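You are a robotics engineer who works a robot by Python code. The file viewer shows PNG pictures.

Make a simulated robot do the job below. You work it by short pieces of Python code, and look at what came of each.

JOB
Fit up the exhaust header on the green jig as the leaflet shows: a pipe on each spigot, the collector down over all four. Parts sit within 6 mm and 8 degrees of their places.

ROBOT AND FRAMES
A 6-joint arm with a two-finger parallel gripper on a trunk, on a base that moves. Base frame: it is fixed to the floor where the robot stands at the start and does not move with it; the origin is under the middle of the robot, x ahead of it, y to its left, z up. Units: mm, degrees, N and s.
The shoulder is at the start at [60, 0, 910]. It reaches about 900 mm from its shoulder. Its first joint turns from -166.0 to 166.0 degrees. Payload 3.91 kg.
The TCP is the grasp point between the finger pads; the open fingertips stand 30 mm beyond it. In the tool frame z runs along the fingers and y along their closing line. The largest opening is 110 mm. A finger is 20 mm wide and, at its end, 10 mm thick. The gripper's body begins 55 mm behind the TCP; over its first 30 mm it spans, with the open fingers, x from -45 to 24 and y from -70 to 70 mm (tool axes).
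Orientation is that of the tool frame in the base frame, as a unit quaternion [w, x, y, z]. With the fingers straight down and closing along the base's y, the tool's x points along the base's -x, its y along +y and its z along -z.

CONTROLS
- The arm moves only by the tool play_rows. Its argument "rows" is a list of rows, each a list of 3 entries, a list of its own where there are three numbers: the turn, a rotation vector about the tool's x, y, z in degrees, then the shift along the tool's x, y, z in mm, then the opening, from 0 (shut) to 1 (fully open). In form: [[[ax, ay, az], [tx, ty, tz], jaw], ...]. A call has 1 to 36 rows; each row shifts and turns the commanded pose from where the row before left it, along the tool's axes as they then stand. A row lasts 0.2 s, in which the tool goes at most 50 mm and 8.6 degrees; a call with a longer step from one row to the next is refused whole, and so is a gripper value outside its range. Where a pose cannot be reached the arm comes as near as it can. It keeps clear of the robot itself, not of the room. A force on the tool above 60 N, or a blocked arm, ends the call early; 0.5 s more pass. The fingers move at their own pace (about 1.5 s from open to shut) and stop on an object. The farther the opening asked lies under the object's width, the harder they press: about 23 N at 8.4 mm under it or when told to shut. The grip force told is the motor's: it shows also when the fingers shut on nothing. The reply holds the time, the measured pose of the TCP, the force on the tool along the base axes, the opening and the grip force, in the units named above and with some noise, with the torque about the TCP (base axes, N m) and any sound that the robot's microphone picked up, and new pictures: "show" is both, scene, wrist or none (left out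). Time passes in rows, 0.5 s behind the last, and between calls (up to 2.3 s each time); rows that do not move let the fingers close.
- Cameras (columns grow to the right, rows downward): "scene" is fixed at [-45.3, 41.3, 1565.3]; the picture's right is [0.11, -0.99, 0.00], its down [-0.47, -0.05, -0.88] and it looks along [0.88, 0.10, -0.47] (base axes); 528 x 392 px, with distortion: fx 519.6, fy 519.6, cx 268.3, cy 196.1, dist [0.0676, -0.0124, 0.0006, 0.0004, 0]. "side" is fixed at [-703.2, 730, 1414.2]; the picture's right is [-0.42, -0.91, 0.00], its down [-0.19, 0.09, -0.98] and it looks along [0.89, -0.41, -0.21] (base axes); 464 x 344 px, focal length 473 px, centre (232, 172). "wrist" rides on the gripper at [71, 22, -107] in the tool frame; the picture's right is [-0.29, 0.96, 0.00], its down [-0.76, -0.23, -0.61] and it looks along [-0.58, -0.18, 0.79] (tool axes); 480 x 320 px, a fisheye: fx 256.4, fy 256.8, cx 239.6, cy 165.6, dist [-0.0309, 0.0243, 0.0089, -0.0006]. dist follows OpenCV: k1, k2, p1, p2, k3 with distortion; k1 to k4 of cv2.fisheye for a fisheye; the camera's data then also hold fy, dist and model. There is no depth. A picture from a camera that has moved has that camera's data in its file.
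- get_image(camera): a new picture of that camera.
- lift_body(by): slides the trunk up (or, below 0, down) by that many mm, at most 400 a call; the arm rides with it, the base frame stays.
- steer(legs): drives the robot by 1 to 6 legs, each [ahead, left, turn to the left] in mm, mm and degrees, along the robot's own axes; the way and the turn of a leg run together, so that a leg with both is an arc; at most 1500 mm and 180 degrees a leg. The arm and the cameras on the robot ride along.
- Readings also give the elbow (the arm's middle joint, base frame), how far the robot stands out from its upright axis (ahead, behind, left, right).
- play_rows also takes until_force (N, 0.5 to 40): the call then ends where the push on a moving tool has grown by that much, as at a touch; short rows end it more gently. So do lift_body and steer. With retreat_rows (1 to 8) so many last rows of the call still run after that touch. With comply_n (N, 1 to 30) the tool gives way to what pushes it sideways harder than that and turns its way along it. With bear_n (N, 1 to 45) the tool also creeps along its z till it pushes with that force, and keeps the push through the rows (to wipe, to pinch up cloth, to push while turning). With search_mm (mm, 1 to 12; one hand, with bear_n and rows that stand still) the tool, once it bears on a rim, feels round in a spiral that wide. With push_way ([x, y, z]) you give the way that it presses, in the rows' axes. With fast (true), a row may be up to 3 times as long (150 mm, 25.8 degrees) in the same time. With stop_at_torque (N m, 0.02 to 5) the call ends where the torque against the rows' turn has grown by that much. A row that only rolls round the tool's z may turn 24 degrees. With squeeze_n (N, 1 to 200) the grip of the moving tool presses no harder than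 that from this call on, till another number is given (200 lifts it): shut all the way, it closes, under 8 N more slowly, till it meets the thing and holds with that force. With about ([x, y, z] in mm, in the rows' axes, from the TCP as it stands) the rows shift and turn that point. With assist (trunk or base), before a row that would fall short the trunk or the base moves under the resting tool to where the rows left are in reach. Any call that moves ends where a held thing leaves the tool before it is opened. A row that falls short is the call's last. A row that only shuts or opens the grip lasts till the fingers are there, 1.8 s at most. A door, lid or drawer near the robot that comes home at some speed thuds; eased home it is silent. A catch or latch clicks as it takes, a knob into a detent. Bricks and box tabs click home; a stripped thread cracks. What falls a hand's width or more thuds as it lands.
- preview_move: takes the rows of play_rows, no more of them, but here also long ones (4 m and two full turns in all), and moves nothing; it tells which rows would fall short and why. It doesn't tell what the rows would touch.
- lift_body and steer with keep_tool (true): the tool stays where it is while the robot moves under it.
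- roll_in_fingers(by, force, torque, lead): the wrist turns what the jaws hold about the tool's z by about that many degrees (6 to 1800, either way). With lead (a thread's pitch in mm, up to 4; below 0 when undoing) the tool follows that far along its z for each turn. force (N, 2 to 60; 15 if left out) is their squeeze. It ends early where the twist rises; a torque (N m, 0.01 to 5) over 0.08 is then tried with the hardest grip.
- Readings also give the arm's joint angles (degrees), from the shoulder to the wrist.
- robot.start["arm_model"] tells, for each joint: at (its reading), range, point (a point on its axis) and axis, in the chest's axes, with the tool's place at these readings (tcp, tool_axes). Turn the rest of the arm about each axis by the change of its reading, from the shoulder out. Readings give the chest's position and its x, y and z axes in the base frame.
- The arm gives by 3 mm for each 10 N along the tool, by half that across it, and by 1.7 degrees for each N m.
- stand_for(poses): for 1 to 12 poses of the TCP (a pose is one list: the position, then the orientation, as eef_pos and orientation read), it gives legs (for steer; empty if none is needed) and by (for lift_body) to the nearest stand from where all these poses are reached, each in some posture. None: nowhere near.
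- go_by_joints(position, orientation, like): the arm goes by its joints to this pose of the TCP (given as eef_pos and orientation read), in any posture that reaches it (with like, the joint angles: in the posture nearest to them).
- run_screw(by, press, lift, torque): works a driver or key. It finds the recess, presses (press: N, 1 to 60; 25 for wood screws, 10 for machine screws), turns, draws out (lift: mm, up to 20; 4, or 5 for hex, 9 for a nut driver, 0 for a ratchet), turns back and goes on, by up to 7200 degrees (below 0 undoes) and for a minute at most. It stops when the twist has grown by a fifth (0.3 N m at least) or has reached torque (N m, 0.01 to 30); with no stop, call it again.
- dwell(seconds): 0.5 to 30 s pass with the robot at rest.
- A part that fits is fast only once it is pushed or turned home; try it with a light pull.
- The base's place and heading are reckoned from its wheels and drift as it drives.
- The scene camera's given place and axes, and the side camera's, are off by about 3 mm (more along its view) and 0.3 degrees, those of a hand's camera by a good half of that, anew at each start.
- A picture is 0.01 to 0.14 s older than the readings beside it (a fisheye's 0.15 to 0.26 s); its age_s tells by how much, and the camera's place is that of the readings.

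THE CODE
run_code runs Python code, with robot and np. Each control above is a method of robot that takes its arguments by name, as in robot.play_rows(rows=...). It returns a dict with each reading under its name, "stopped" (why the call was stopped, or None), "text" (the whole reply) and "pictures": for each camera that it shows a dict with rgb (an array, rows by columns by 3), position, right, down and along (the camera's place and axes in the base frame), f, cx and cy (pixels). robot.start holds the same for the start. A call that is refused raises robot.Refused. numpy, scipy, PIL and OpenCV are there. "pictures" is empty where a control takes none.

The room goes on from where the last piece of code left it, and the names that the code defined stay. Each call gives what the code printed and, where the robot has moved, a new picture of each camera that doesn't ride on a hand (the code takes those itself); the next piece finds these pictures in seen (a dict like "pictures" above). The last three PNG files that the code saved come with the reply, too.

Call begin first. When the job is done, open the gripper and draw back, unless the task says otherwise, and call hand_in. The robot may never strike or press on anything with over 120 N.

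Request:
begin()

```text
The code runs in /workdir/runs/start0.
t: 0.0
eef_pos: [310.7, -91.3, 1179.6]
orientation: [0.0, 0.0, 1.0, -0.001]
wrist_force: [1.3, 0.1, -0.7]
ft_torque: [-0.03, 0.02, -0.01]
width: 110.2
grasp_force: 0.0
joint angles: [20.0, -3.0, 0.0, 68.2, 0.0, 114.9, -20.0]
elbow: [15.1, 13.4, 1271.9]
trunk travel left (down, up): [-350.0, 240.0]
robot x, y, heading: [-2.8, 0.6, -0.1]
stands out: [363.0, 296.0, 296.0, 296.0]
chest position: [0.1, -0.2, 910.1]
chest axes: [[1.0, 0.0, 0.0], [0.0, 1.0, -0.0003], [0.0, 0.0003, 1.0]]
at 0 s; pictures: scene, side
```

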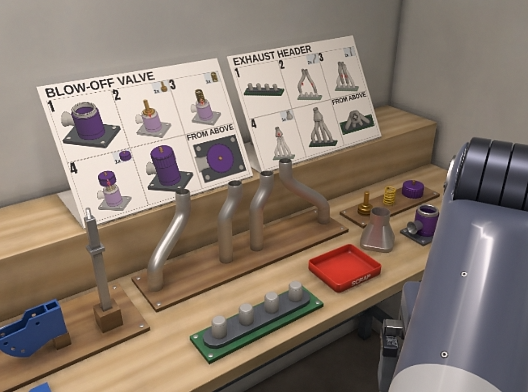

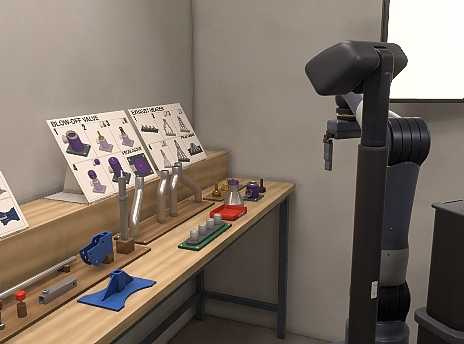

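```python
import cv2, pprint
from PIL import Image
s=robot.start
for k,v in s.items():
    if k!='pictures': print(k, v)
for k,p in s['pictures'].items():
    print(k,{a:b for a,b in p.items() if a!='rgb'})
w=robot.get_image(camera='wrist')
print(w.keys())
print({a:b for a,b in w['pictures']['wrist'].items() if a!='rgb'})
def save(rgb,name,sc=2,box=None):
    if box: rgb=rgb[box[1]:box[3],box[0]:box[2]]
    im=cv2.resize(np.ascontiguousarray(rgb),None,fx=sc,fy=sc,interpolation=cv2.INTER_CUBIC)
    Image.fromarray(im).save(name)
save(w['pictures']['wrist']['rgb'],'w.png',2)
save(s['pictures']['scene']['rgb'],'s.png',3)
save(s['pictures']['scene']['rgb'],'s2.png',6,(215,25,395,185))
```

```text
stopped None
text t: 0.0
eef_pos: [310.7, -91.3, 1179.6]
orientation: [0.0, 0.0, 1.0, -0.001]
wrist_force: [1.3, 0.1, -0.7]
ft_torque: [-0.03, 0.02, -0.01]
width: 110.2
grasp_force: 0.0
joint angles: [20.0, -3.0, 0.0, 68.2, 0.0, 114.9, -20.0]
elbow: [15.1, 13.4, 1271.9]
trunk travel left (down, up): [-350.0, 240.0]
robot x, y, heading: [-2.8, 0.6, -0.1]
stands out: [363.0, 296.0, 296.0, 296.0]
chest position: [0.1, -0.2, 910.1]
chest axes: [[1.0, 0.0, 0.0], [0.0, 1.0, -0.0003], [0.0, 0.0003, 1.0]]
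t 0.0
eef_pos [310.7, -91.3, 1179.6]
orientation [0.0, 0.0, 1.0, -0.001]
wrist_force [1.3, 0.1, -0.7]
ft_torque [-0.03, 0.02, -0.01]
width 110.2
grasp_force 0.0
joint angles [20.0, -3.0, 0.0, 68.2, 0.0, 114.9, -20.0]
elbow [15.1, 13.4, 1271.9]
trunk travel left (down, up) [-350.0, 240.0]
robot x, y, heading [-2.8, 0.6, -0.1]
stands out [363.0, 296.0, 296.0, 296.0]
chest position [0.1, -0.2, 910.1]
chest axes [[1.0, 0.0, 0.0], [0.0, 1.0, -0.0003], [0.0, 0.0003, 1.0]]
arm_model {'at': [20.0, -3.04, 0.0, 68.17, 0.0, 114.87, -20.01], 'range': [[-164.0, 164.0], [-84.0, 118.0], [0.0, 0.0], [2.0, 152.0], [-164.0, 164.0], [-115.0, 115.0], [-172.0, 172.0]], 'point': [[60.0, -0.3, -165.5], [60.0, -0.3, 0.2], [54.5, 1.6, 109.2], [13.7, 16.4, 362.1], [117.2, -21.3, 380.1], [312.0, -92.2, 476.1], [312.0, -92.2, 406.1]], 'axis': [[0.0, 0.0003, -1.0], [0.3421, 0.9397, 0.0003], [0.0, 0.0, 0.0], [0.3421, 0.9397, 0.0003], [0.8525, -0.3105, 0.4205], [0.3421, 0.9397, 0.0003], [0.0001, 0.0003, -1.0]], 'slides': [False, False, False, False, False, False, False], 'tcp': [312.0, -92.2, 271.1], 'tool_axes': [[-1.0, -0.0001, -0.0001], [-0.0001, 1.0, 0.0003], [0.0001, 0.0003, -1.0]]}
scene {'position': array([ -45.3,   41.3, 1565.3]), 'right': array([ 0.1108, -0.9938,  0.    ]), 'down': array([-0.4699, -0.0524, -0.8812]), 'along': array([ 0.8757,  0.0976, -0.4728]), 'f': 519.6, 'cx': 268.3, 'cy': 196.1, 'fy': 519.6, 'dist': array([ 0.0676, -0.0124,  0.0006,  0.0004,  0.    ]), 'model': 'radial', 'age_s': 0.018}
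wrist {'position': array([ 240.7,  -69.6, 1288.7]), 'right': array([ 2.904e-01,  9.569e-01, -4.000e-04]), 'down': array([ 0.7599, -0.2304,  0.608 ]), 'along': array([ 0.5817, -0.1769, -0.7939]), 'f': 256.4, 'cx': 239.6, 'cy': 165.6, 'fy': 256.8, 'dist': array([-0.0309,  0.0243,  0.0089, -0.0006]), 'model': 'fisheye', 'age_s': 0.166}
side {'position': array([-703.2,  730. , 1414.2]), 'right': array([-0.4212, -0.907 ,  0.    ]), 'down': array([-0.1922,  0.0893, -0.9773]), 'along': array([ 0.8864, -0.4117, -0.2119]), 'f': 472.6, 'cx': 232.0, 'cy': 172.0, 'age_s': 0.035}
dict_keys(['stopped', 'text', 'taken', 'pictures'])
{'position': array([ 240.7,  -69.6, 1288.7]), 'right': array([ 2.904e-01,  9.569e-01, -4.000e-04]), 'down': array([ 0.7599, -0.2304,  0.608 ]), 'along': array([ 0.5817, -0.1769, -0.7939]), 'f': 256.4, 'cx': 239.6, 'cy': 165.6, 'fy': 256.8, 'dist': array([-0.0309,  0.0243,  0.0089, -0.0006]), 'model': 'fisheye', 'age_s': 0.166}
at 0 s; pictures: w.png, s.png, s2.png
```

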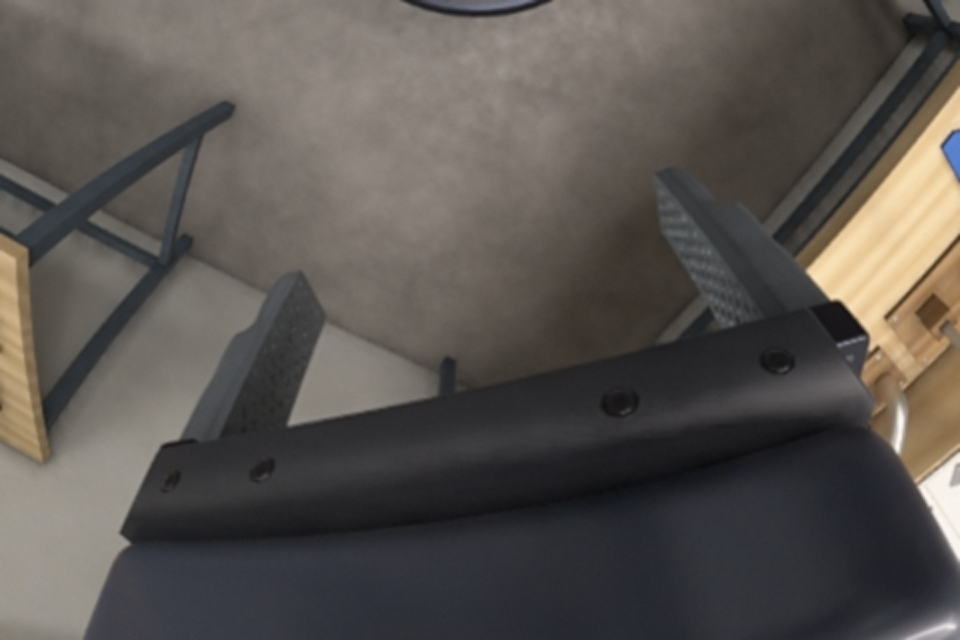

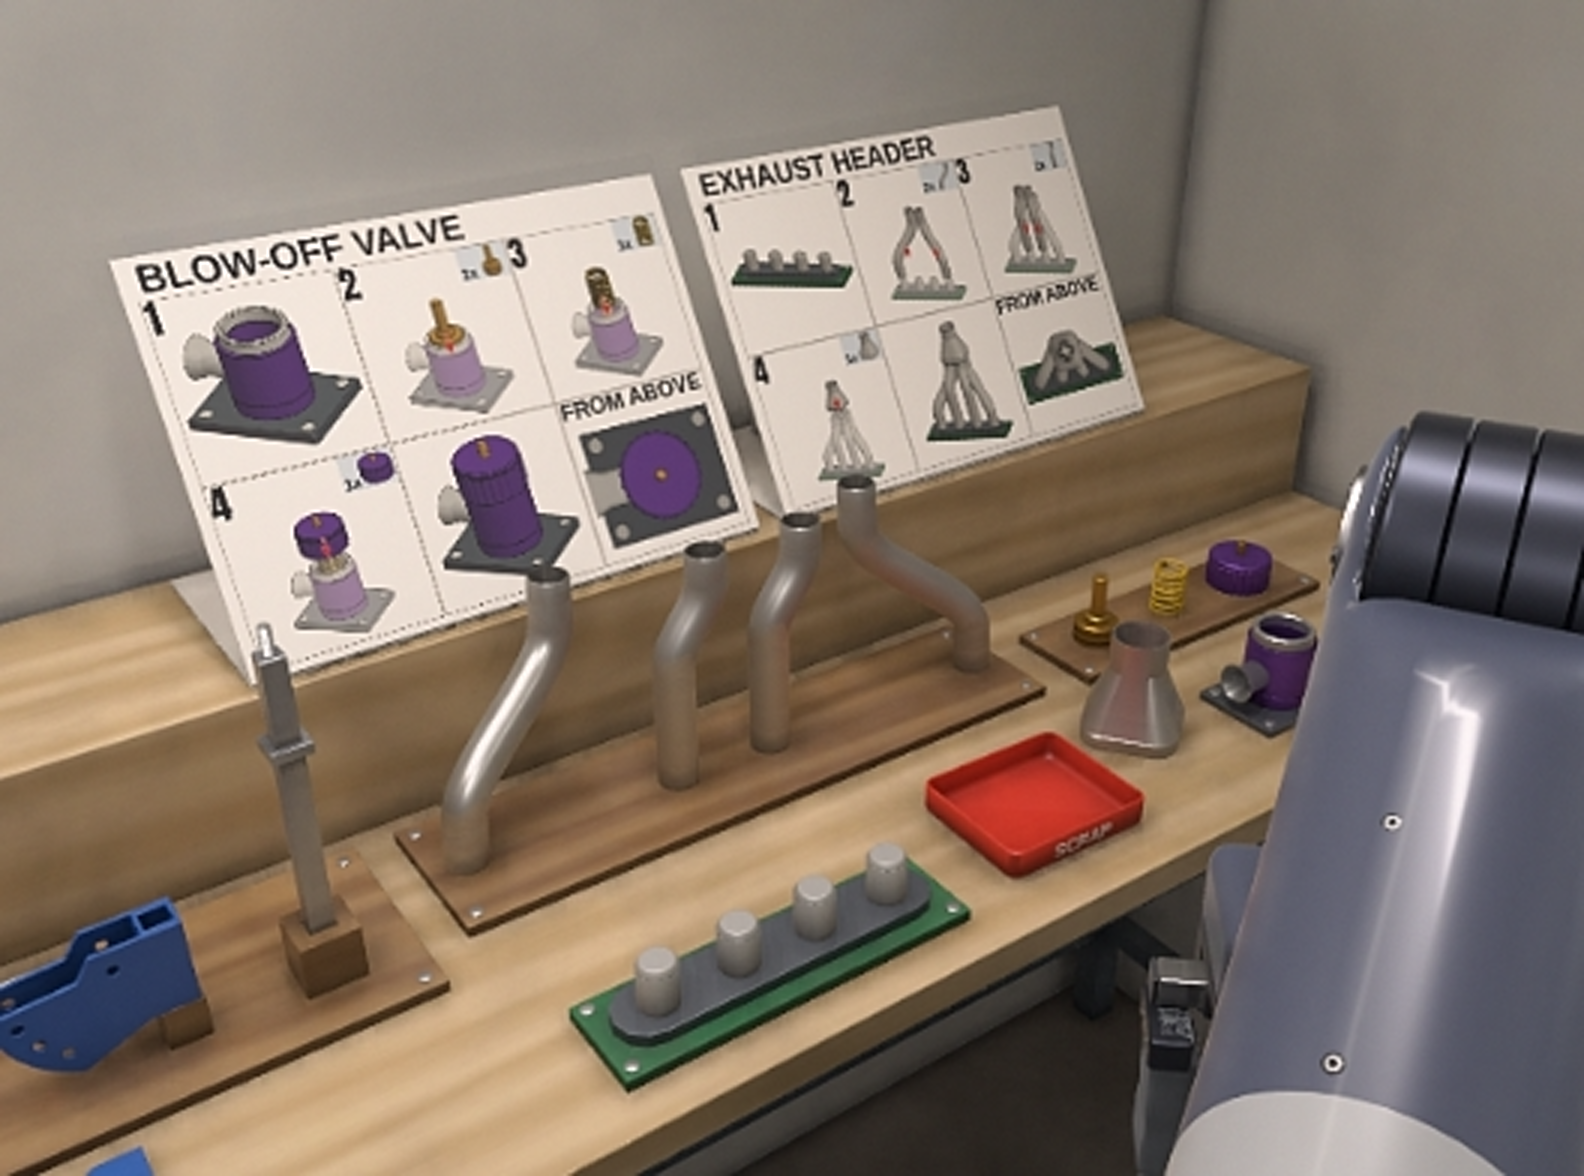

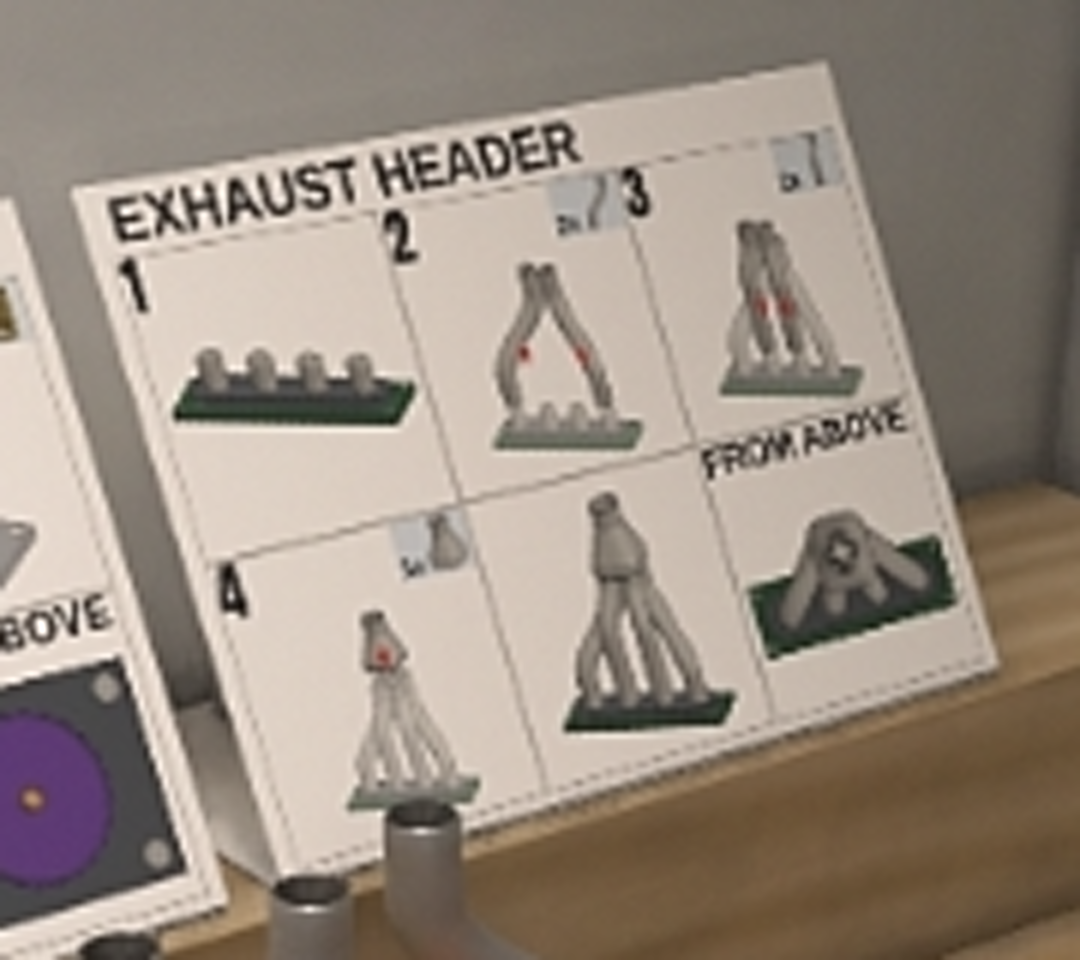

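```python
from scipy.spatial.transform import Rotation as Rot
from scipy.optimize import least_squares
np.set_printoptions(precision=2,suppress=True,linewidth=150)
def camR(p):
    R=np.array([p['right'],p['down'],p['along']],float).T
    u,s_,vt=np.linalg.svd(R); return u@vt
def Kof(p): return np.array([[p['f'],0,p['cx']],[0,p.get('fy',p['f']),p['cy']],[0,0,1.]])
def ray(p,uv):
    uv=np.array(uv,float).reshape(-1,1,2)
    if p.get('model')=='fisheye':
        x=cv2.fisheye.undistortPoints(uv,Kof(p),np.array(p['dist'],float))
    else:
        x=cv2.undistortPoints(uv,Kof(p),np.array(p.get('dist',np.zeros(5)),float))
    x=x.reshape(-1,2); d=np.c_[x,np.ones(len(x))]@camR(p).T
    d/=np.linalg.norm(d,axis=1)[:,None]
    return d[0] if len(d)==1 else d
def proj(p,X):
    X=np.array(X,float); one=X.ndim==1
    c=(X.reshape(-1,3)-p['position'])@camR(p)
    if p.get('model')=='fisheye':
        r=np.hypot(c[:,0],c[:,1])+1e-12; th=np.arctan2(r,c[:,2]); k=p['dist']
        td=th*(1+k[0]*th**2+k[1]*th**4+k[2]*th**6+k[3]*th**8)
        uv=np.c_[p['f']*td*c[:,0]/r+p['cx'],p['fy']*td*c[:,1]/r+p['cy']]
    else:
        uv=cv2.projectPoints(c,np.zeros(3),np.zeros(3),Kof(p),np.array(p.get('dist',np.zeros(5)),float))[0].reshape(-1,2)
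    return uv[0] if one else uv
def onz(p,uv,z):
    d=ray(p,uv); return p['position']+d*(z-p['position'][2])/d[2]
def tri(obs):
    A=np.zeros((3,3));b=np.zeros(3)
    for p,uv in obs:
        d=ray(p,uv);M=np.eye(3)-np.outer(d,d);A+=M;b+=M@p['position']
    X=np.linalg.solve(A,b)
    return X,[np.round(proj(p,X)-uv,1) for p,uv in obs]
S0=s['pictures']['scene'];D0=s['pictures']['side']
save(D0['rgb'],'d.png',6,(90,140,310,290))
```

```text
at 0 s; pictures: d.png
```

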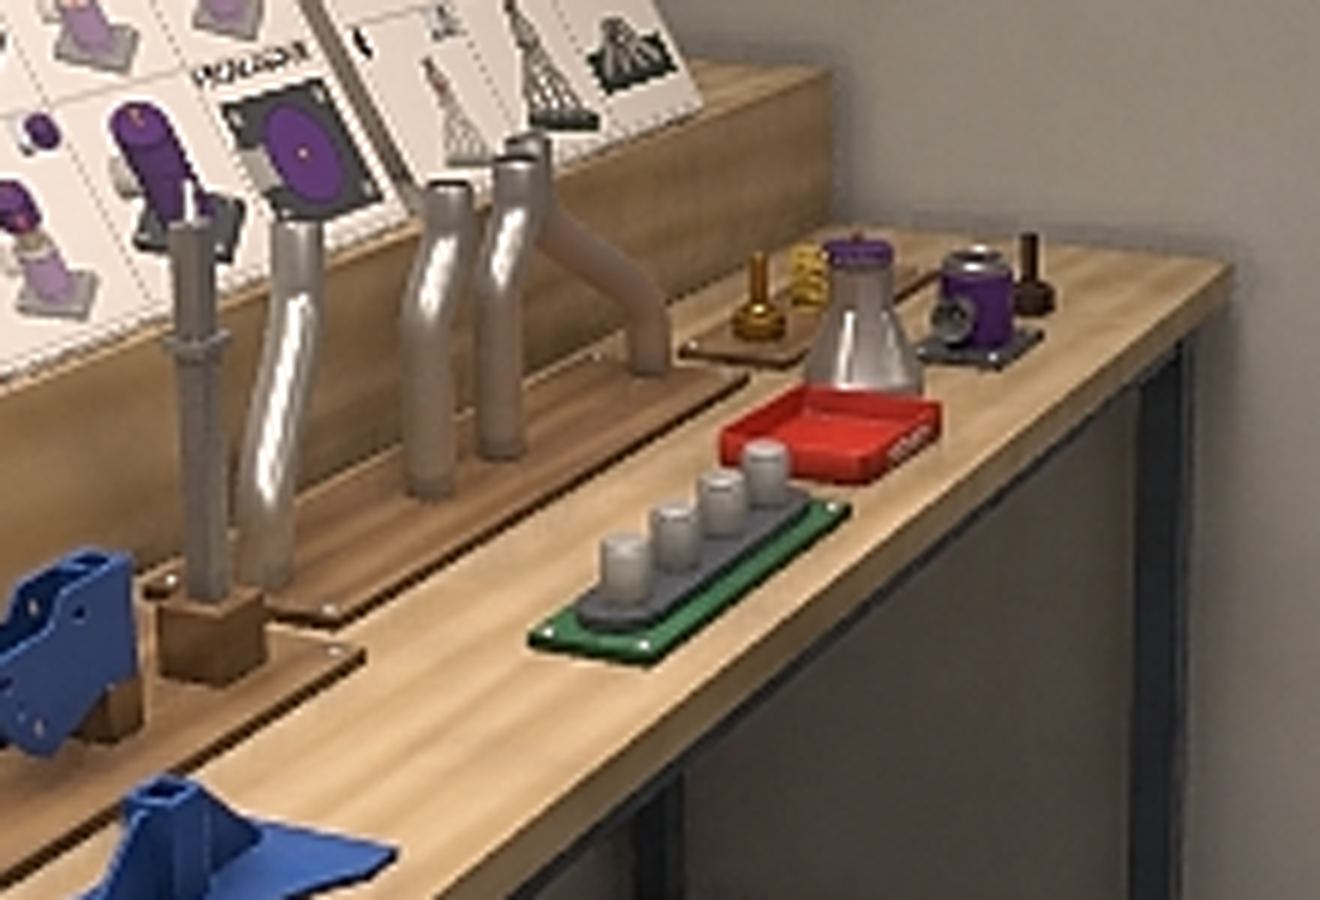

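```python
def px(u,v,sc,x0=0,y0=0): return np.array([(u+.5)/sc-.5+x0,(v+.5)/sc-.5+y0])
pairs={'sp1':((657,961),(626,541)),'sp2':((738,923),(674,507)),'sp3':((814,888),(722,475)),'sp4':((886,855),(766,445)),
'jigFL':((632,1067),(643,645)),'jigBL':((587,1011),(548,633)),'jigFR':((952,909),(832,508)),
'p1top':((548,574),(298,222)),'p2top':((705,550),(449,185)),'p3top':((800,520),(517,158)),'p4top':((856,482),(529,137)),
'p1bot':((466,860),(265,580)),'p2bot':((679,778),(430,490)),'p3bot':((770,741),(501,452)),'p4bot':((972,662),(651,370)),
'rackFL':((476,913),(329,609)),'rackBL':((416,836),(171,580)),'rackBR':((945,635),(597,357)),'shelfcorner':((1309,368),(832,70)),
'leafBR':((1143,409),(704,105)),'valve':((1280,630),(978,260))}
P={}
for k,(a,b) in pairs.items():
    P[k],e=tri([(S0,px(*a,3)),(D0,px(*b,6,90,140))]);print(k,P[k],e)
zt=P['rackFL'][2]-6
for n,uv in {'edge1':(700,1110),'edge2':(1260,815),'collector':(1133,735),'shelfbase':(400,800)}.items(): print(n,onz(S0,px(*uv,3),zt))
```

```text
sp1 [694.94 218.34 896.73] [array([-0.3, -0.5]), array([0.2, 0.2])]
sp2 [736.04 173.55 897.14] [array([-0.5, -0.7]), array([0.4, 0.3])]
sp3 [774.52 128.2  898.74] [array([-0.5, -0.7]), array([0.4, 0.3])]
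sp4 [813.92  82.96 899.88] [array([-0.5, -0.8]), array([0.4, 0.4])]
jigFL [648.18 226.56 853.81] [array([-0.4, -0.7]), array([0.3, 0.3])]
jigBL [693.61 265.34 851.58] [array([-0.2, -0.3]), array([0.1, 0.1])]
jigFR [821.05  35.96 851.24] [array([-0.5, -0.7]), array([0.4, 0.3])]
p1top [ 928.2   337.44 1040.94] [array([0. , 0.1]), array([-0., -0.])]
p2top [ 972.9   230.3  1044.63] [array([-0.1, -0.2]), array([0.1, 0.1])]
p3top [1031.39  166.3  1045.2 ] [array([-0.2, -0.3]), array([0.1, 0.2])]
p4top [1115.8   129.97 1041.17] [array([-0.2, -0.3]), array([0.1, 0.2])]
p1bot [831.5  387.81 855.11] [array([-0.2, -0.4]), array([0.2, 0.2])]
p2bot [951.99 254.04 853.85] [array([-0.4, -0.7]), array([0.3, 0.4])]
p3bot [1010.14  189.07  854.14] [array([-0.2, -0.4]), array([0.2, 0.2])]
p4bot [1157.67   27.43  852.65] [array([-0.3, -0.5]), array([0.2, 0.2])]
rackFL [778.97 364.54 851.88] [array([-0.2, -0.4]), array([0.2, 0.2])]
rackBL [859.33 435.14 852.63] [array([-0.3, -0.6]), array([0.3, 0.4])]
rackBR [1201.17   52.99  854.19] [array([-0.3, -0.6]), array([0.3, 0.3])]
shelfcorner [1595.45 -315.85  980.88] [array([-0.2, -0.3]), array([0.1, 0.1])]
leafBR [1440.81 -129.73  988.38] [array([-0.3, -0.5]), array([0.2, 0.3])]
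valve [1134.05 -226.27  914.59] [array([-0.2, -0.3]), array([0.2, 0.1])]
edge1 [625.   179.86 845.88]
edge2 [ 963.19 -195.48  845.88]
collector [1063.54 -107.81  845.88]
shelfbase [908.61 464.72 845.88]
at 0 s; pictures: none, as the robot has not moved
```

```python
r=robot.steer(legs=[[0,0,42],[0,-480,0],[120,0,0]])
print(r['text'])
print({a:b for a,b in r['pictures']['scene'].items() if a!='rgb'})
S1=r['pictures']['scene']
save(S1['rgb'],'s.png',3)
```

```text
t: 5.7
eef_pos: [693.5, -137.6, 1181.1]
orientation: [0.001, -0.355, 0.935, 0.0]
wrist_force: [-0.3, -0.1, 0.1]
ft_torque: [0.0, 0.0, 0.02]
width: 110.2
grasp_force: 0.0
joint angles: [20.0, -3.1, 0.0, 68.2, 0.0, 114.9, -20.0]
elbow: [394.1, -254.9, 1272.3]
trunk travel left (down, up): [-350.0, 240.0]
robot x, y, heading: [399.2, -275.2, 41.3]
stands out: [362.0, 296.0, 296.0, 296.0]
chest position: [397.9, -276.6, 910.0]
chest axes: [[0.7471, 0.6647, 0.0006], [-0.6647, 0.7471, -0.0004], [-0.0007, -0.0001, 1.0]]
{'position': array([ -45.3,   41.3, 1565.3]), 'right': array([ 0.11, -0.99,  0.  ]), 'down': array([-0.47, -0.05, -0.88]), 'along': array([ 0.88,  0.1 , -0.47]), 'f': 519.6, 'cx': 268.3, 'cy': 196.1, 'fy': 519.6, 'dist': array([ 0.07, -0.01,  0.  ,  0.  ,  0.  ]), 'model': 'radial', 'age_s': 0.027}
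at 6 s; pictures: scene, side, s.png
```

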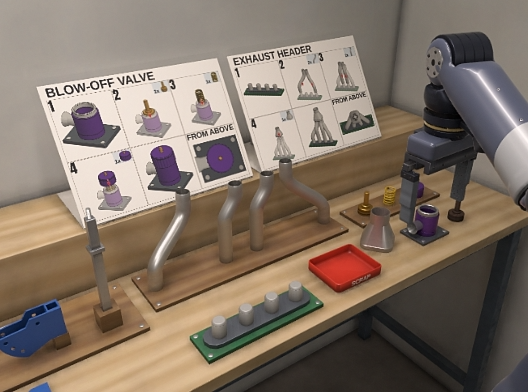

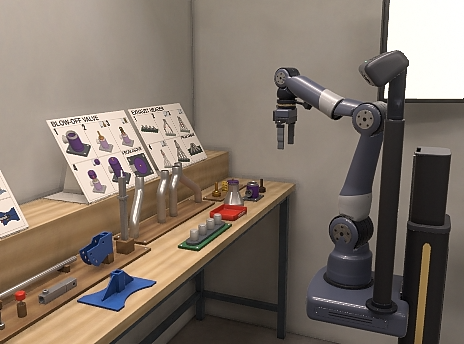

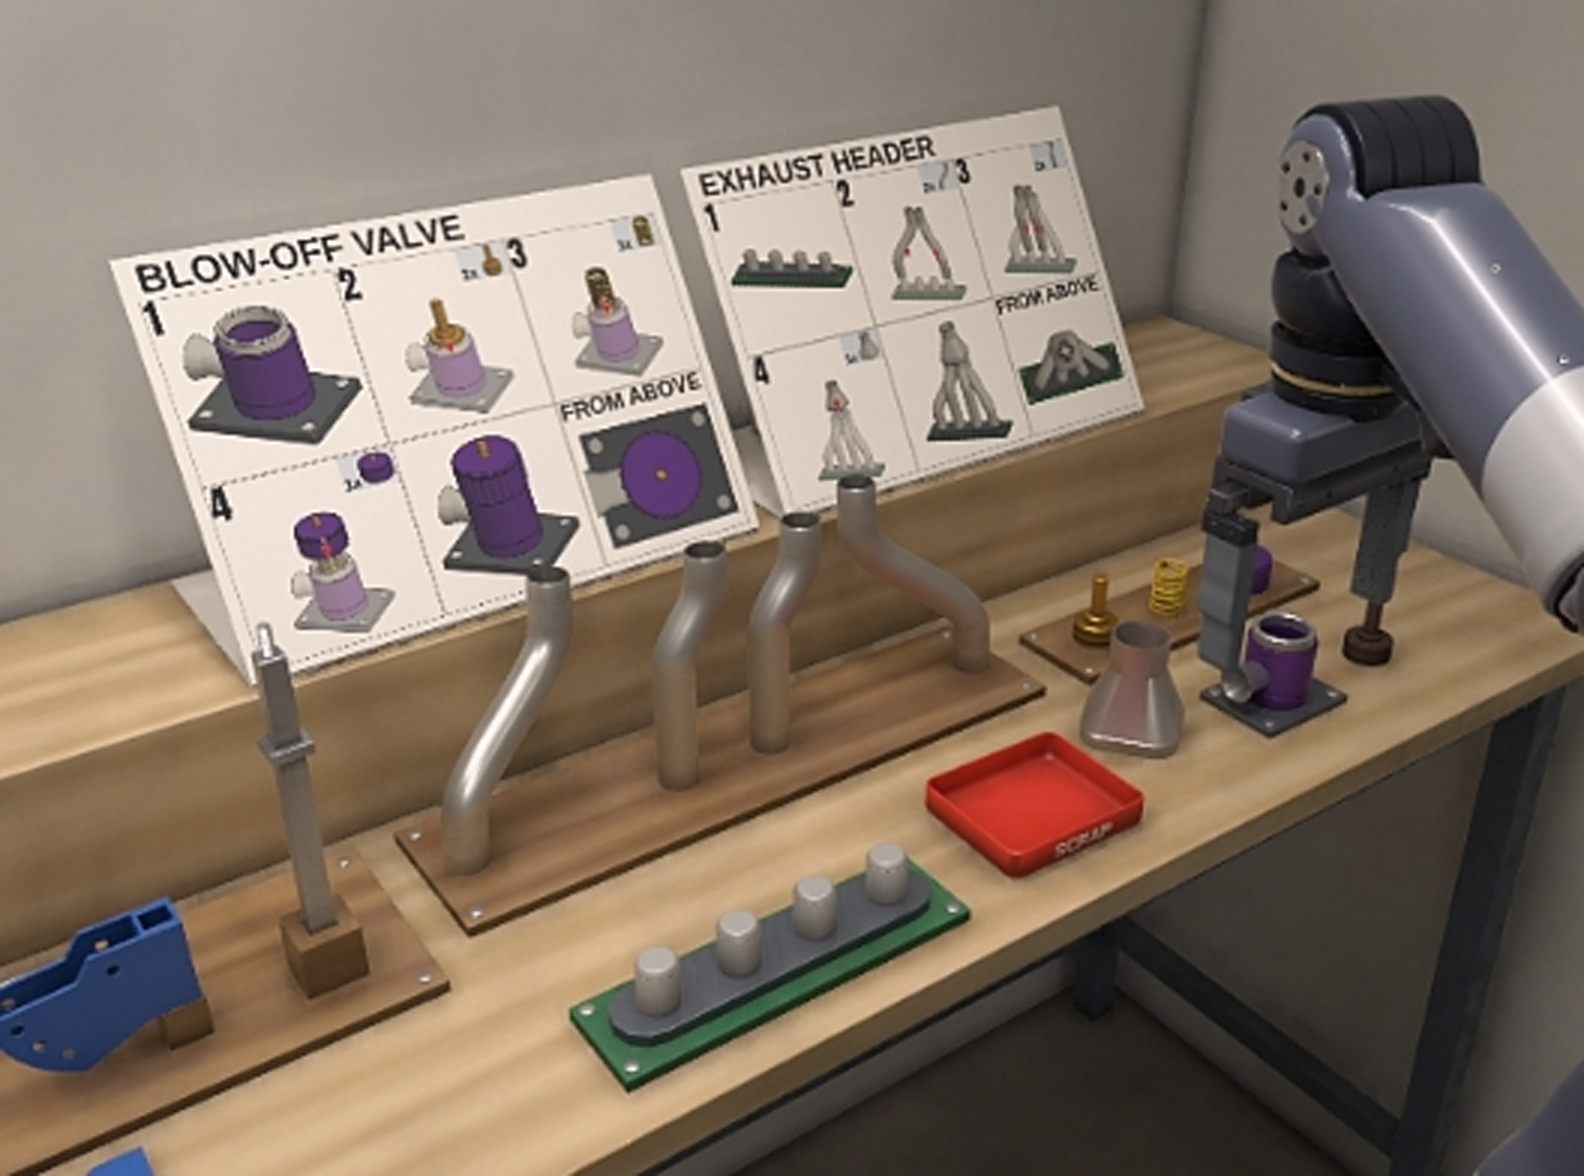

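```python
RW=Rot.from_euler('z',42,degrees=True).as_matrix()   # bench frame -> base
def toW(x): return np.array(x,float)@RW
def camW(p):
    q=dict(p)
    for k in ('position','right','down','along'): q[k]=toW(p[k])
    return q
last=r
def pose(r=None):
    r=r or last
    q=r['orientation']; return toW(r['eef_pos']), RW.T@Rot.from_quat([q[1],q[2],q[3],q[0]]).as_matrix()
def Rt(yaw=0,pitch=90,roll=0):
    p=np.radians(pitch)
    R=np.array([[-np.sin(p),0,-np.cos(p)],[0,1,0],[np.cos(p),0,-np.sin(p)]]).T
    return Rot.from_euler('z',yaw,degrees=True).as_matrix()@R@Rot.from_euler('z',roll,degrees=True).as_matrix()
def mkrows(p0,R0,p1,R1,jaw,step=30,astep=6,n=None):
    rv=Rot.from_matrix(R0.T@R1).as_rotvec(); d=np.array(p1,float)-p0
    n=n or max(1,int(np.ceil(max(np.linalg.norm(d)/step,np.degrees(np.linalg.norm(rv))/astep))))
    rows=[];R=R0.copy();dR=Rot.from_rotvec(rv/n).as_matrix()
    for i in range(n):
        rows.append([list(map(float,np.degrees(rv/n))),list(map(float,R.T@d/n)),float(jaw)]);R=R@dR
    return rows
JAW=1.0
def brief(r):
    p,R=pose(r)
    print('t',r['t'],'pW',p,'F',toW(r['wrist_force']),'T',toW(r['ft_torque']),'w',r['width'],'g',r['grasp_force'],'J',r['joint angles'],'stop',r['stopped'])
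    for l in r['text'].split('\n'):
        if l.split(':')[0] not in ('t','eef_pos','orientation','wrist_force','ft_torque','width','grasp_force','joint angles','elbow','trunk travel left (down, up)','robot x, y, heading','stands out','chest position','chest axes'): print('   >',l)
def play(rows,q=False,**k):
    global last
    for i in range(0,len(rows),36):
        last=robot.play_rows(rows=rows[i:i+36],**k)
        if last['stopped']: break
    if not q or last['stopped']: brief(last)
    return last
def go(p1,R1=None,jaw=None,step=30,astep=6,q=False,**k):
    global JAW
    p0,R0=pose()
    if R1 is None: R1=R0
    if jaw is not None: JAW=jaw
    return play(mkrows(p0,R0,p1,R1,JAW,step,astep),q=q,**k)
def prev(p1,R1):
    p0,R0=pose(); print(robot.preview_move(rows=mkrows(p0,R0,p1,R1,JAW,50,8))['text'])
def pic(c='wrist'):
    return camW(robot.get_image(camera=c)['pictures'][c])
SW=camW(S0);DW=camW(D0)
for k in P: print(k,toW(P[k]))
for n,a,b in [('TL',(227.5,56),(126.5,109.5)),('TR',(352.5,35),(179.5,103)),('BR',(380.5,136),(207,157))]:
    print(n,tri([(SW,a),(DW,b)]))
brief(last);print(pose()[1], toW([399.2,-275.2,0]))
```

```text
sp1 [ 662.54 -302.75  896.73]
sp2 [ 663.11 -363.53  897.14]
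sp3 [ 661.36 -422.98  898.74]
sp4 [ 660.37 -482.97  899.88]
jigFL [ 633.29 -265.35  853.81]
jigBL [ 693.   -266.93  851.58]
jigFR [ 634.22 -522.66  851.24]
p1top [ 915.58 -370.33 1040.94]
p2top [ 877.11 -479.85 1044.63]
p3top [ 877.75 -566.54 1045.2 ]
p4top [ 916.17 -650.03 1041.17]
p1bot [ 877.42 -268.18  855.11]
p2bot [ 877.45 -448.22  853.85]
p3bot [ 877.19 -535.41  854.14]
p4bot [ 878.67 -754.25  852.65]
rackFL [ 822.81 -250.32  851.88]
rackBL [ 929.78 -251.63  852.63]
rackBR [ 928.1  -764.37  854.19]
shelfcorner [  974.31 -1302.28   980.88]
leafBR [  983.93 -1060.5    988.38]
valve [ 691.36 -926.98  914.59]
TL (array([1147.7 , -637.62, 1250.66]), [array([-0.1, -0.2]), array([0.1, 0.1])])
TR (array([ 1135.18, -1062.82,  1253.04]), [array([0.2, 0.5]), array([-0.1, -0.3])])
BR (array([  982.29, -1057.98,   989.41]), [array([-0.3, -0.5]), array([0.2, 0.3])])
t 5.7 pW [ 423.3 -566.3 1181.1] F [-0.29  0.13  0.1 ] T [0.   0.   0.02] w 110.2 g 0.0 J [20.0, -3.1, 0.0, 68.2, 0.0, 114.9, -20.0] stop None
[[-1.    0.01  0.  ]
 [ 0.01  1.   -0.  ]
 [-0.   -0.   -1.  ]] [ 112.52 -471.63    0.  ]
at 6 s; pictures: none, as the robot has not moved
```

```python
last=robot.lift_body(by=80);brief(last)
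last=robot.steer(legs=[[100,-330,0]]);brief(last);print(last['robot x, y, heading'])
prev([860,-860,1230],Rt(0,45))
```

```text
t 7.2 pW [ 423.5  -566.08 1260.6 ] F [0.62 0.39 0.4 ] T [-0.01 -0.02  0.05] w 110.2 g 0.1 J [19.9, -3.1, 0.0, 68.3, 0.0, 114.8, -19.9] stop None
t 9.5 pW [ 524.95 -895.47 1261.6 ] F [-0.08  0.21 -0.1 ] T [-0.02 -0.02  0.02] w 110.2 g 0.0 J [20.0, -3.1, 0.0, 68.2, 0.0, 114.8, -20.0] stop None
[696.9, -453.2, 41.7]
every row is in reach
at 10 s; pictures: scene, side
```

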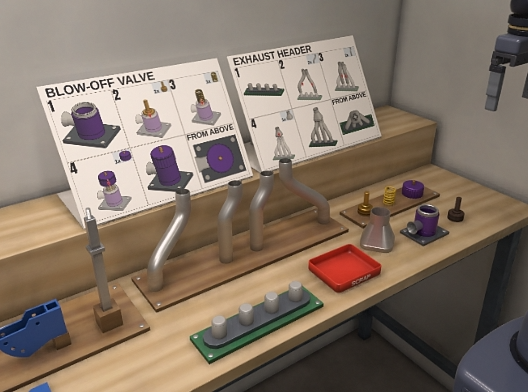

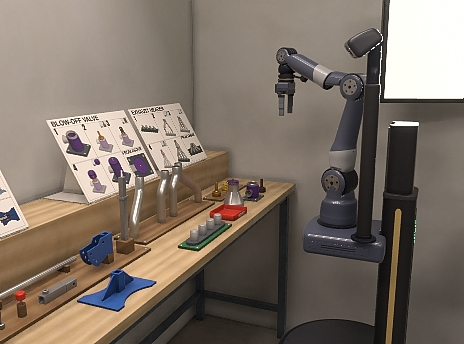

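```python
go([900,-880,1190],Rt(0,50))
robot.dwell(seconds=0.5)
L1=pic()
save(L1['rgb'][::-1,::-1],'w.png',3)
```

```text
t 13.3 pW [ 900.28 -882.88 1191.2 ] F [-0.07  0.07  0.7 ] T [ 0.02  0.01 -0.01] w 110.2 g 0.1 J [8.7, 31.3, 0.0, 48.3, 6.7, 61.0, -10.1] stop None
   > joints allow a turn about the tool's z of: [180.0, -160.0]
at 14 s; pictures: scene, side, w.png
```

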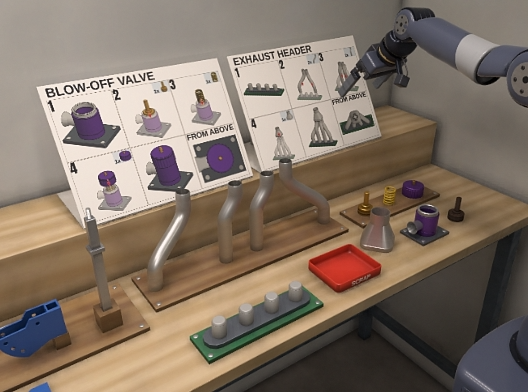

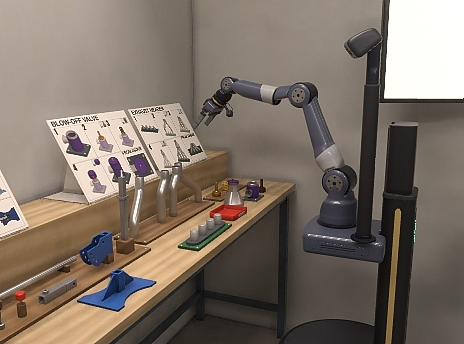

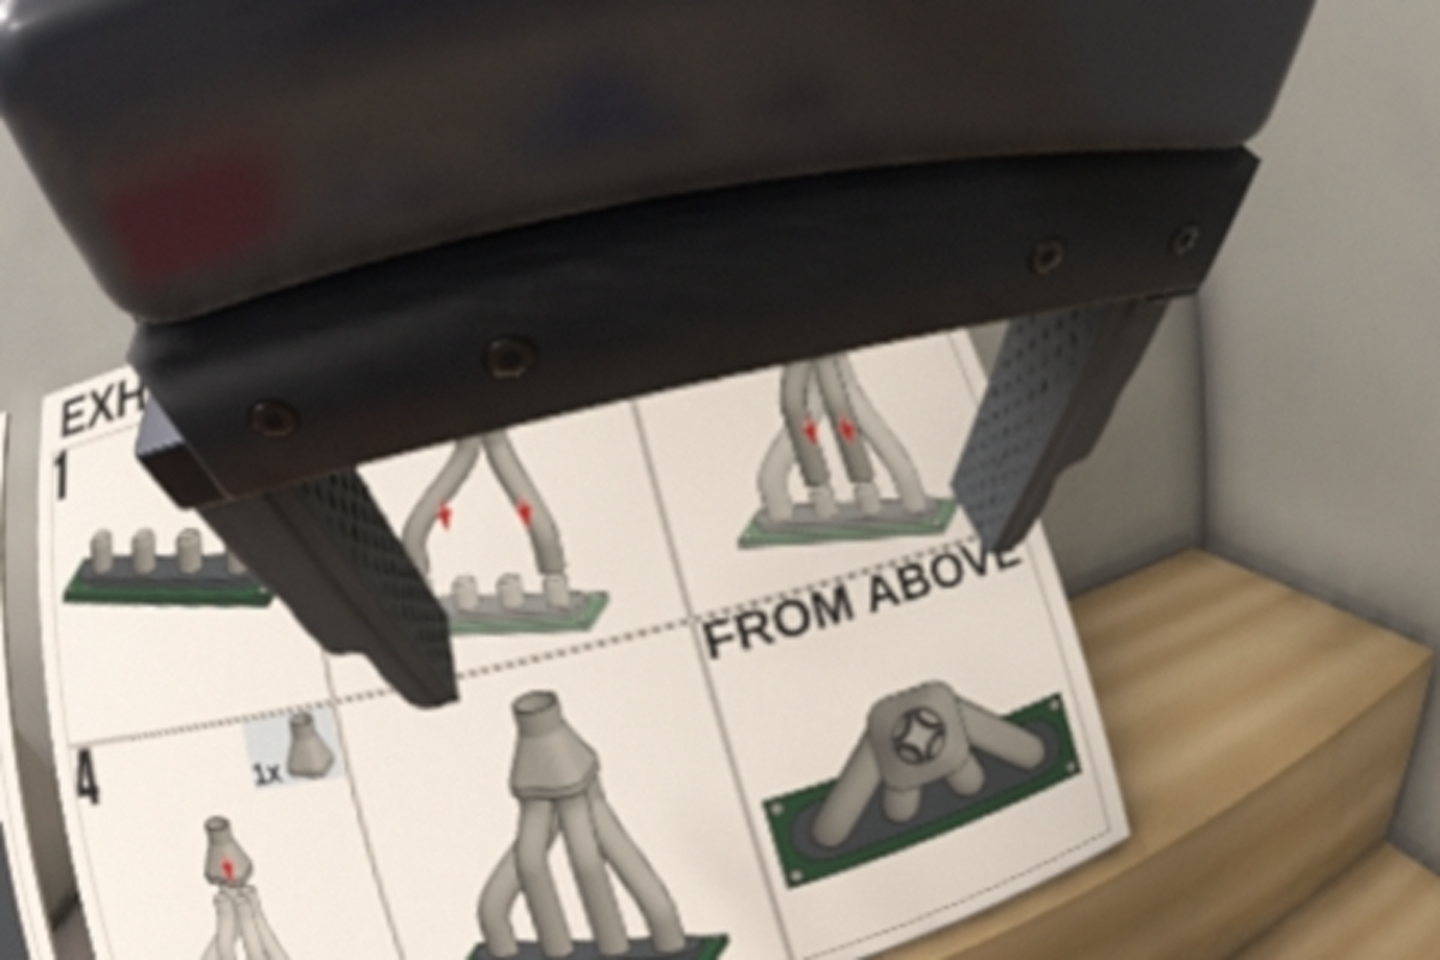

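```python
def rectify(p,o,ex,ey,w,h,sc):
    xs,ys=np.meshgrid(np.arange(int(w*sc))/sc,np.arange(int(h*sc))/sc)
    X=np.array(o,float)+xs[...,None]*np.array(ex)+ys[...,None]*np.array(ey)
    uv=proj(p,X.reshape(-1,3)).reshape(*xs.shape,2).astype(np.float32)
    return cv2.remap(p['rgb'],uv[...,0],uv[...,1],cv2.INTER_CUBIC)
ey=np.array([-157,0,-263.]);ey/=np.linalg.norm(ey)
go([935,-880,1255],Rt(0,45));robot.dwell(seconds=0.5);L2=pic()
go([935,-985,1130],Rt(0,50));robot.dwell(seconds=0.5);L3=pic()
Image.fromarray(rectify(L2,[1145,-620,1260],[0,-1,0],ey,460,330,3)).save('a.png')
Image.fromarray(rectify(L3,np.array([1145,-770,1260])+ey*160,[0,-1,0],ey,300,170,5)).save('b.png')
```

```text
t 14.8 pW [ 936.24 -880.   1252.4 ] F [-0.48  1.11 -0.7 ] T [-0.04  0.02 -0.02] w 110.2 g 0.1 J [8.0, 37.6, 0.0, 29.8, 6.3, 68.0, -8.3] stop None
   > joints allow a turn about the tool's z of: [180.0, -160.0]
t 17.6 pW [ 932.52 -981.88 1131.7 ] F [-0.14 -0.01 -0.7 ] T [-0.02 -0.01  0.  ] w 110.2 g 0.0 J [18.4, 41.2, 0.0, 42.9, 14.2, 57.9, -22.3] stop None
   > joints allow a turn about the tool's z of: [190.0, -150.0]
at 18 s; pictures: scene, side, a.png, b.png
```

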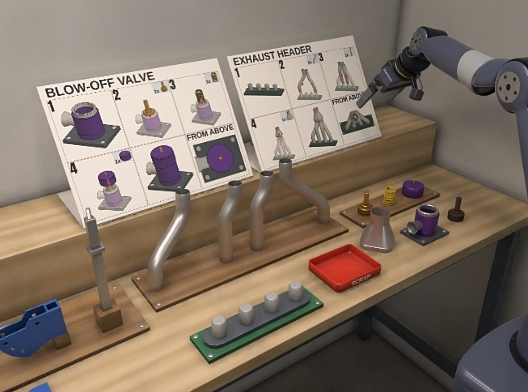

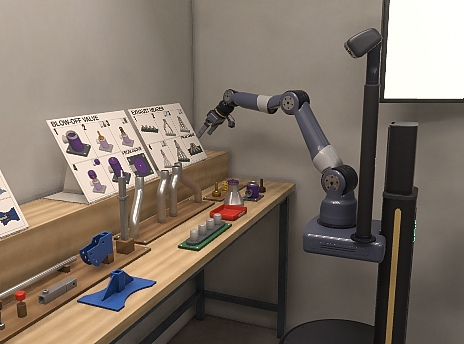

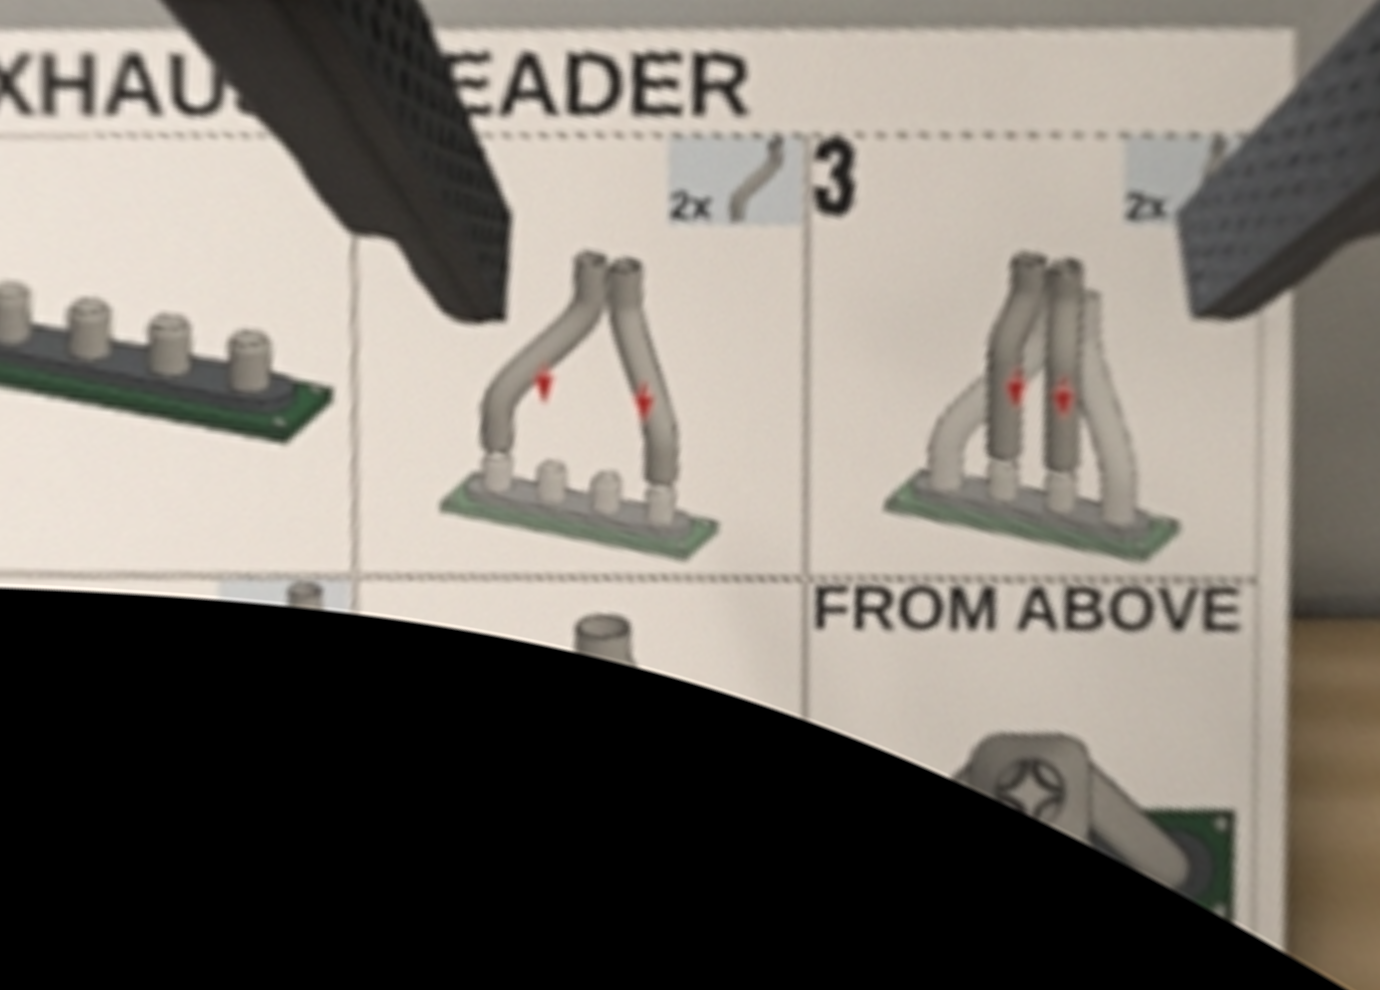

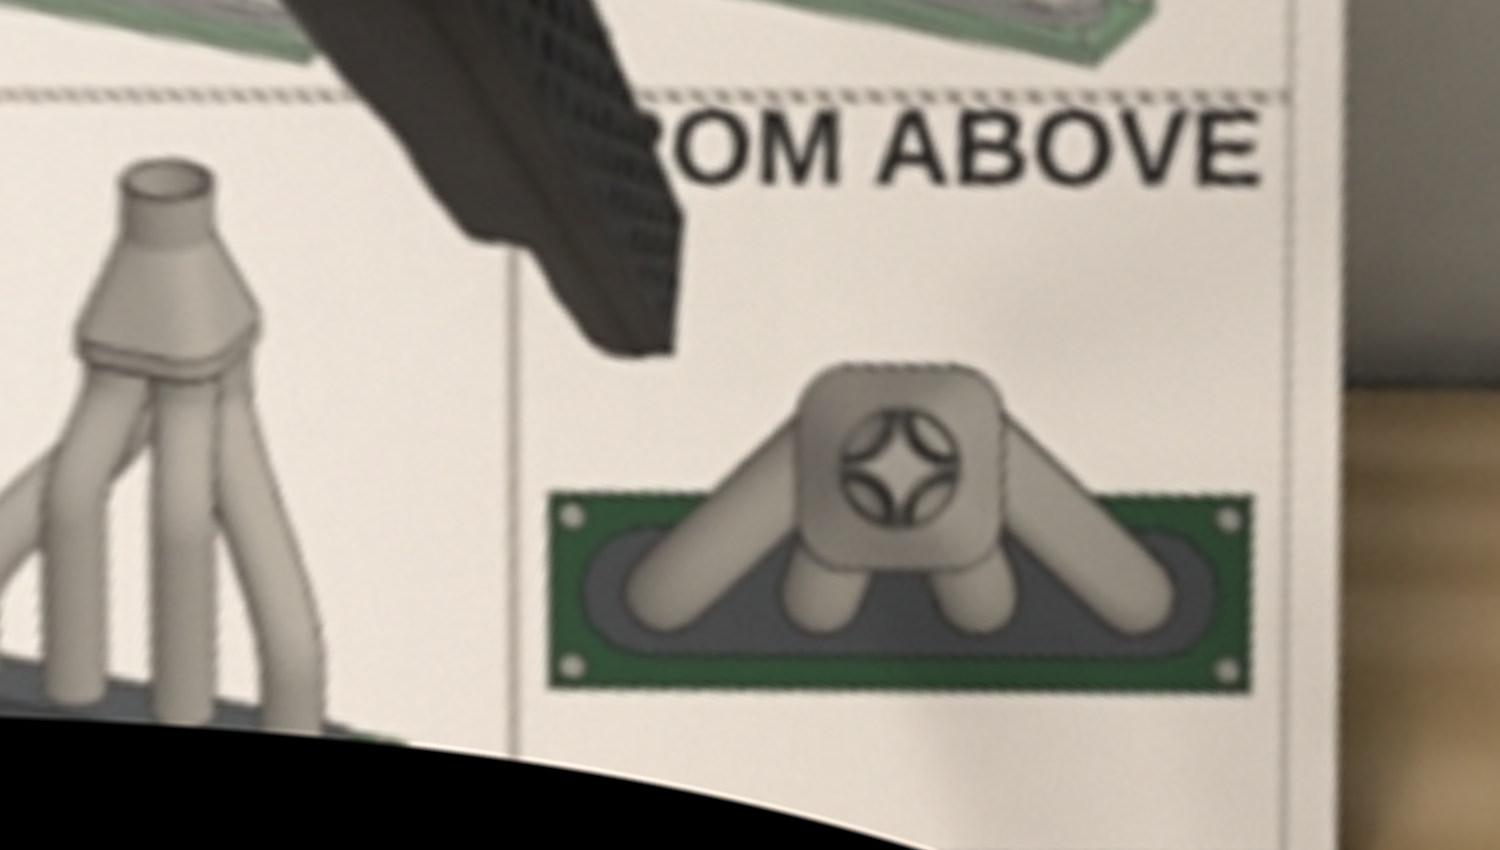

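```python
go([760,-850,1200],Rt(0,60))
last=robot.steer(legs=[[0,340,0]]);brief(last);print(last['robot x, y, heading'],toW(last['chest position']))
go([760,-530,1130],Rt(0,55));robot.dwell(seconds=0.5)
A1=pic()
save(A1['rgb'][::-1,::-1],'w.png',3)
```

```text
t 20.9 pW [ 761.62 -851.41 1200.7 ] F [0.28 0.01 0.1 ] T [ 0.01 -0.01  0.02] w 110.2 g 0.1 J [6.9, 13.0, 0.0, 67.3, 3.9, 70.3, -7.2] stop None
   > joints allow a turn about the tool's z of: [180.0, -160.0]
t 23.4 pW [ 766.66 -515.24 1200.7 ] F [ 1.03 -0.65 -0.2 ] T [-0.04  0.02  0.  ] w 110.2 g 0.1 J [6.8, 12.9, 0.0, 67.2, 3.9, 70.3, -7.1] stop None
[475.4, -203.5, 42.0] [ 220.74 -468.15  990.4 ]
t 24.3 pW [ 758.82 -529.17 1130.6 ] F [ 0.07 -0.07 -0.1 ] T [-0.02 -0.01 -0.01] w 110.2 g 0.0 J [9.3, 10.3, 0.0, 84.0, 6.8, 51.4, -12.1] stop None
   > joints allow a turn about the tool's z of: [180.0, -160.0]
at 25 s; pictures: scene, side, w.png
```

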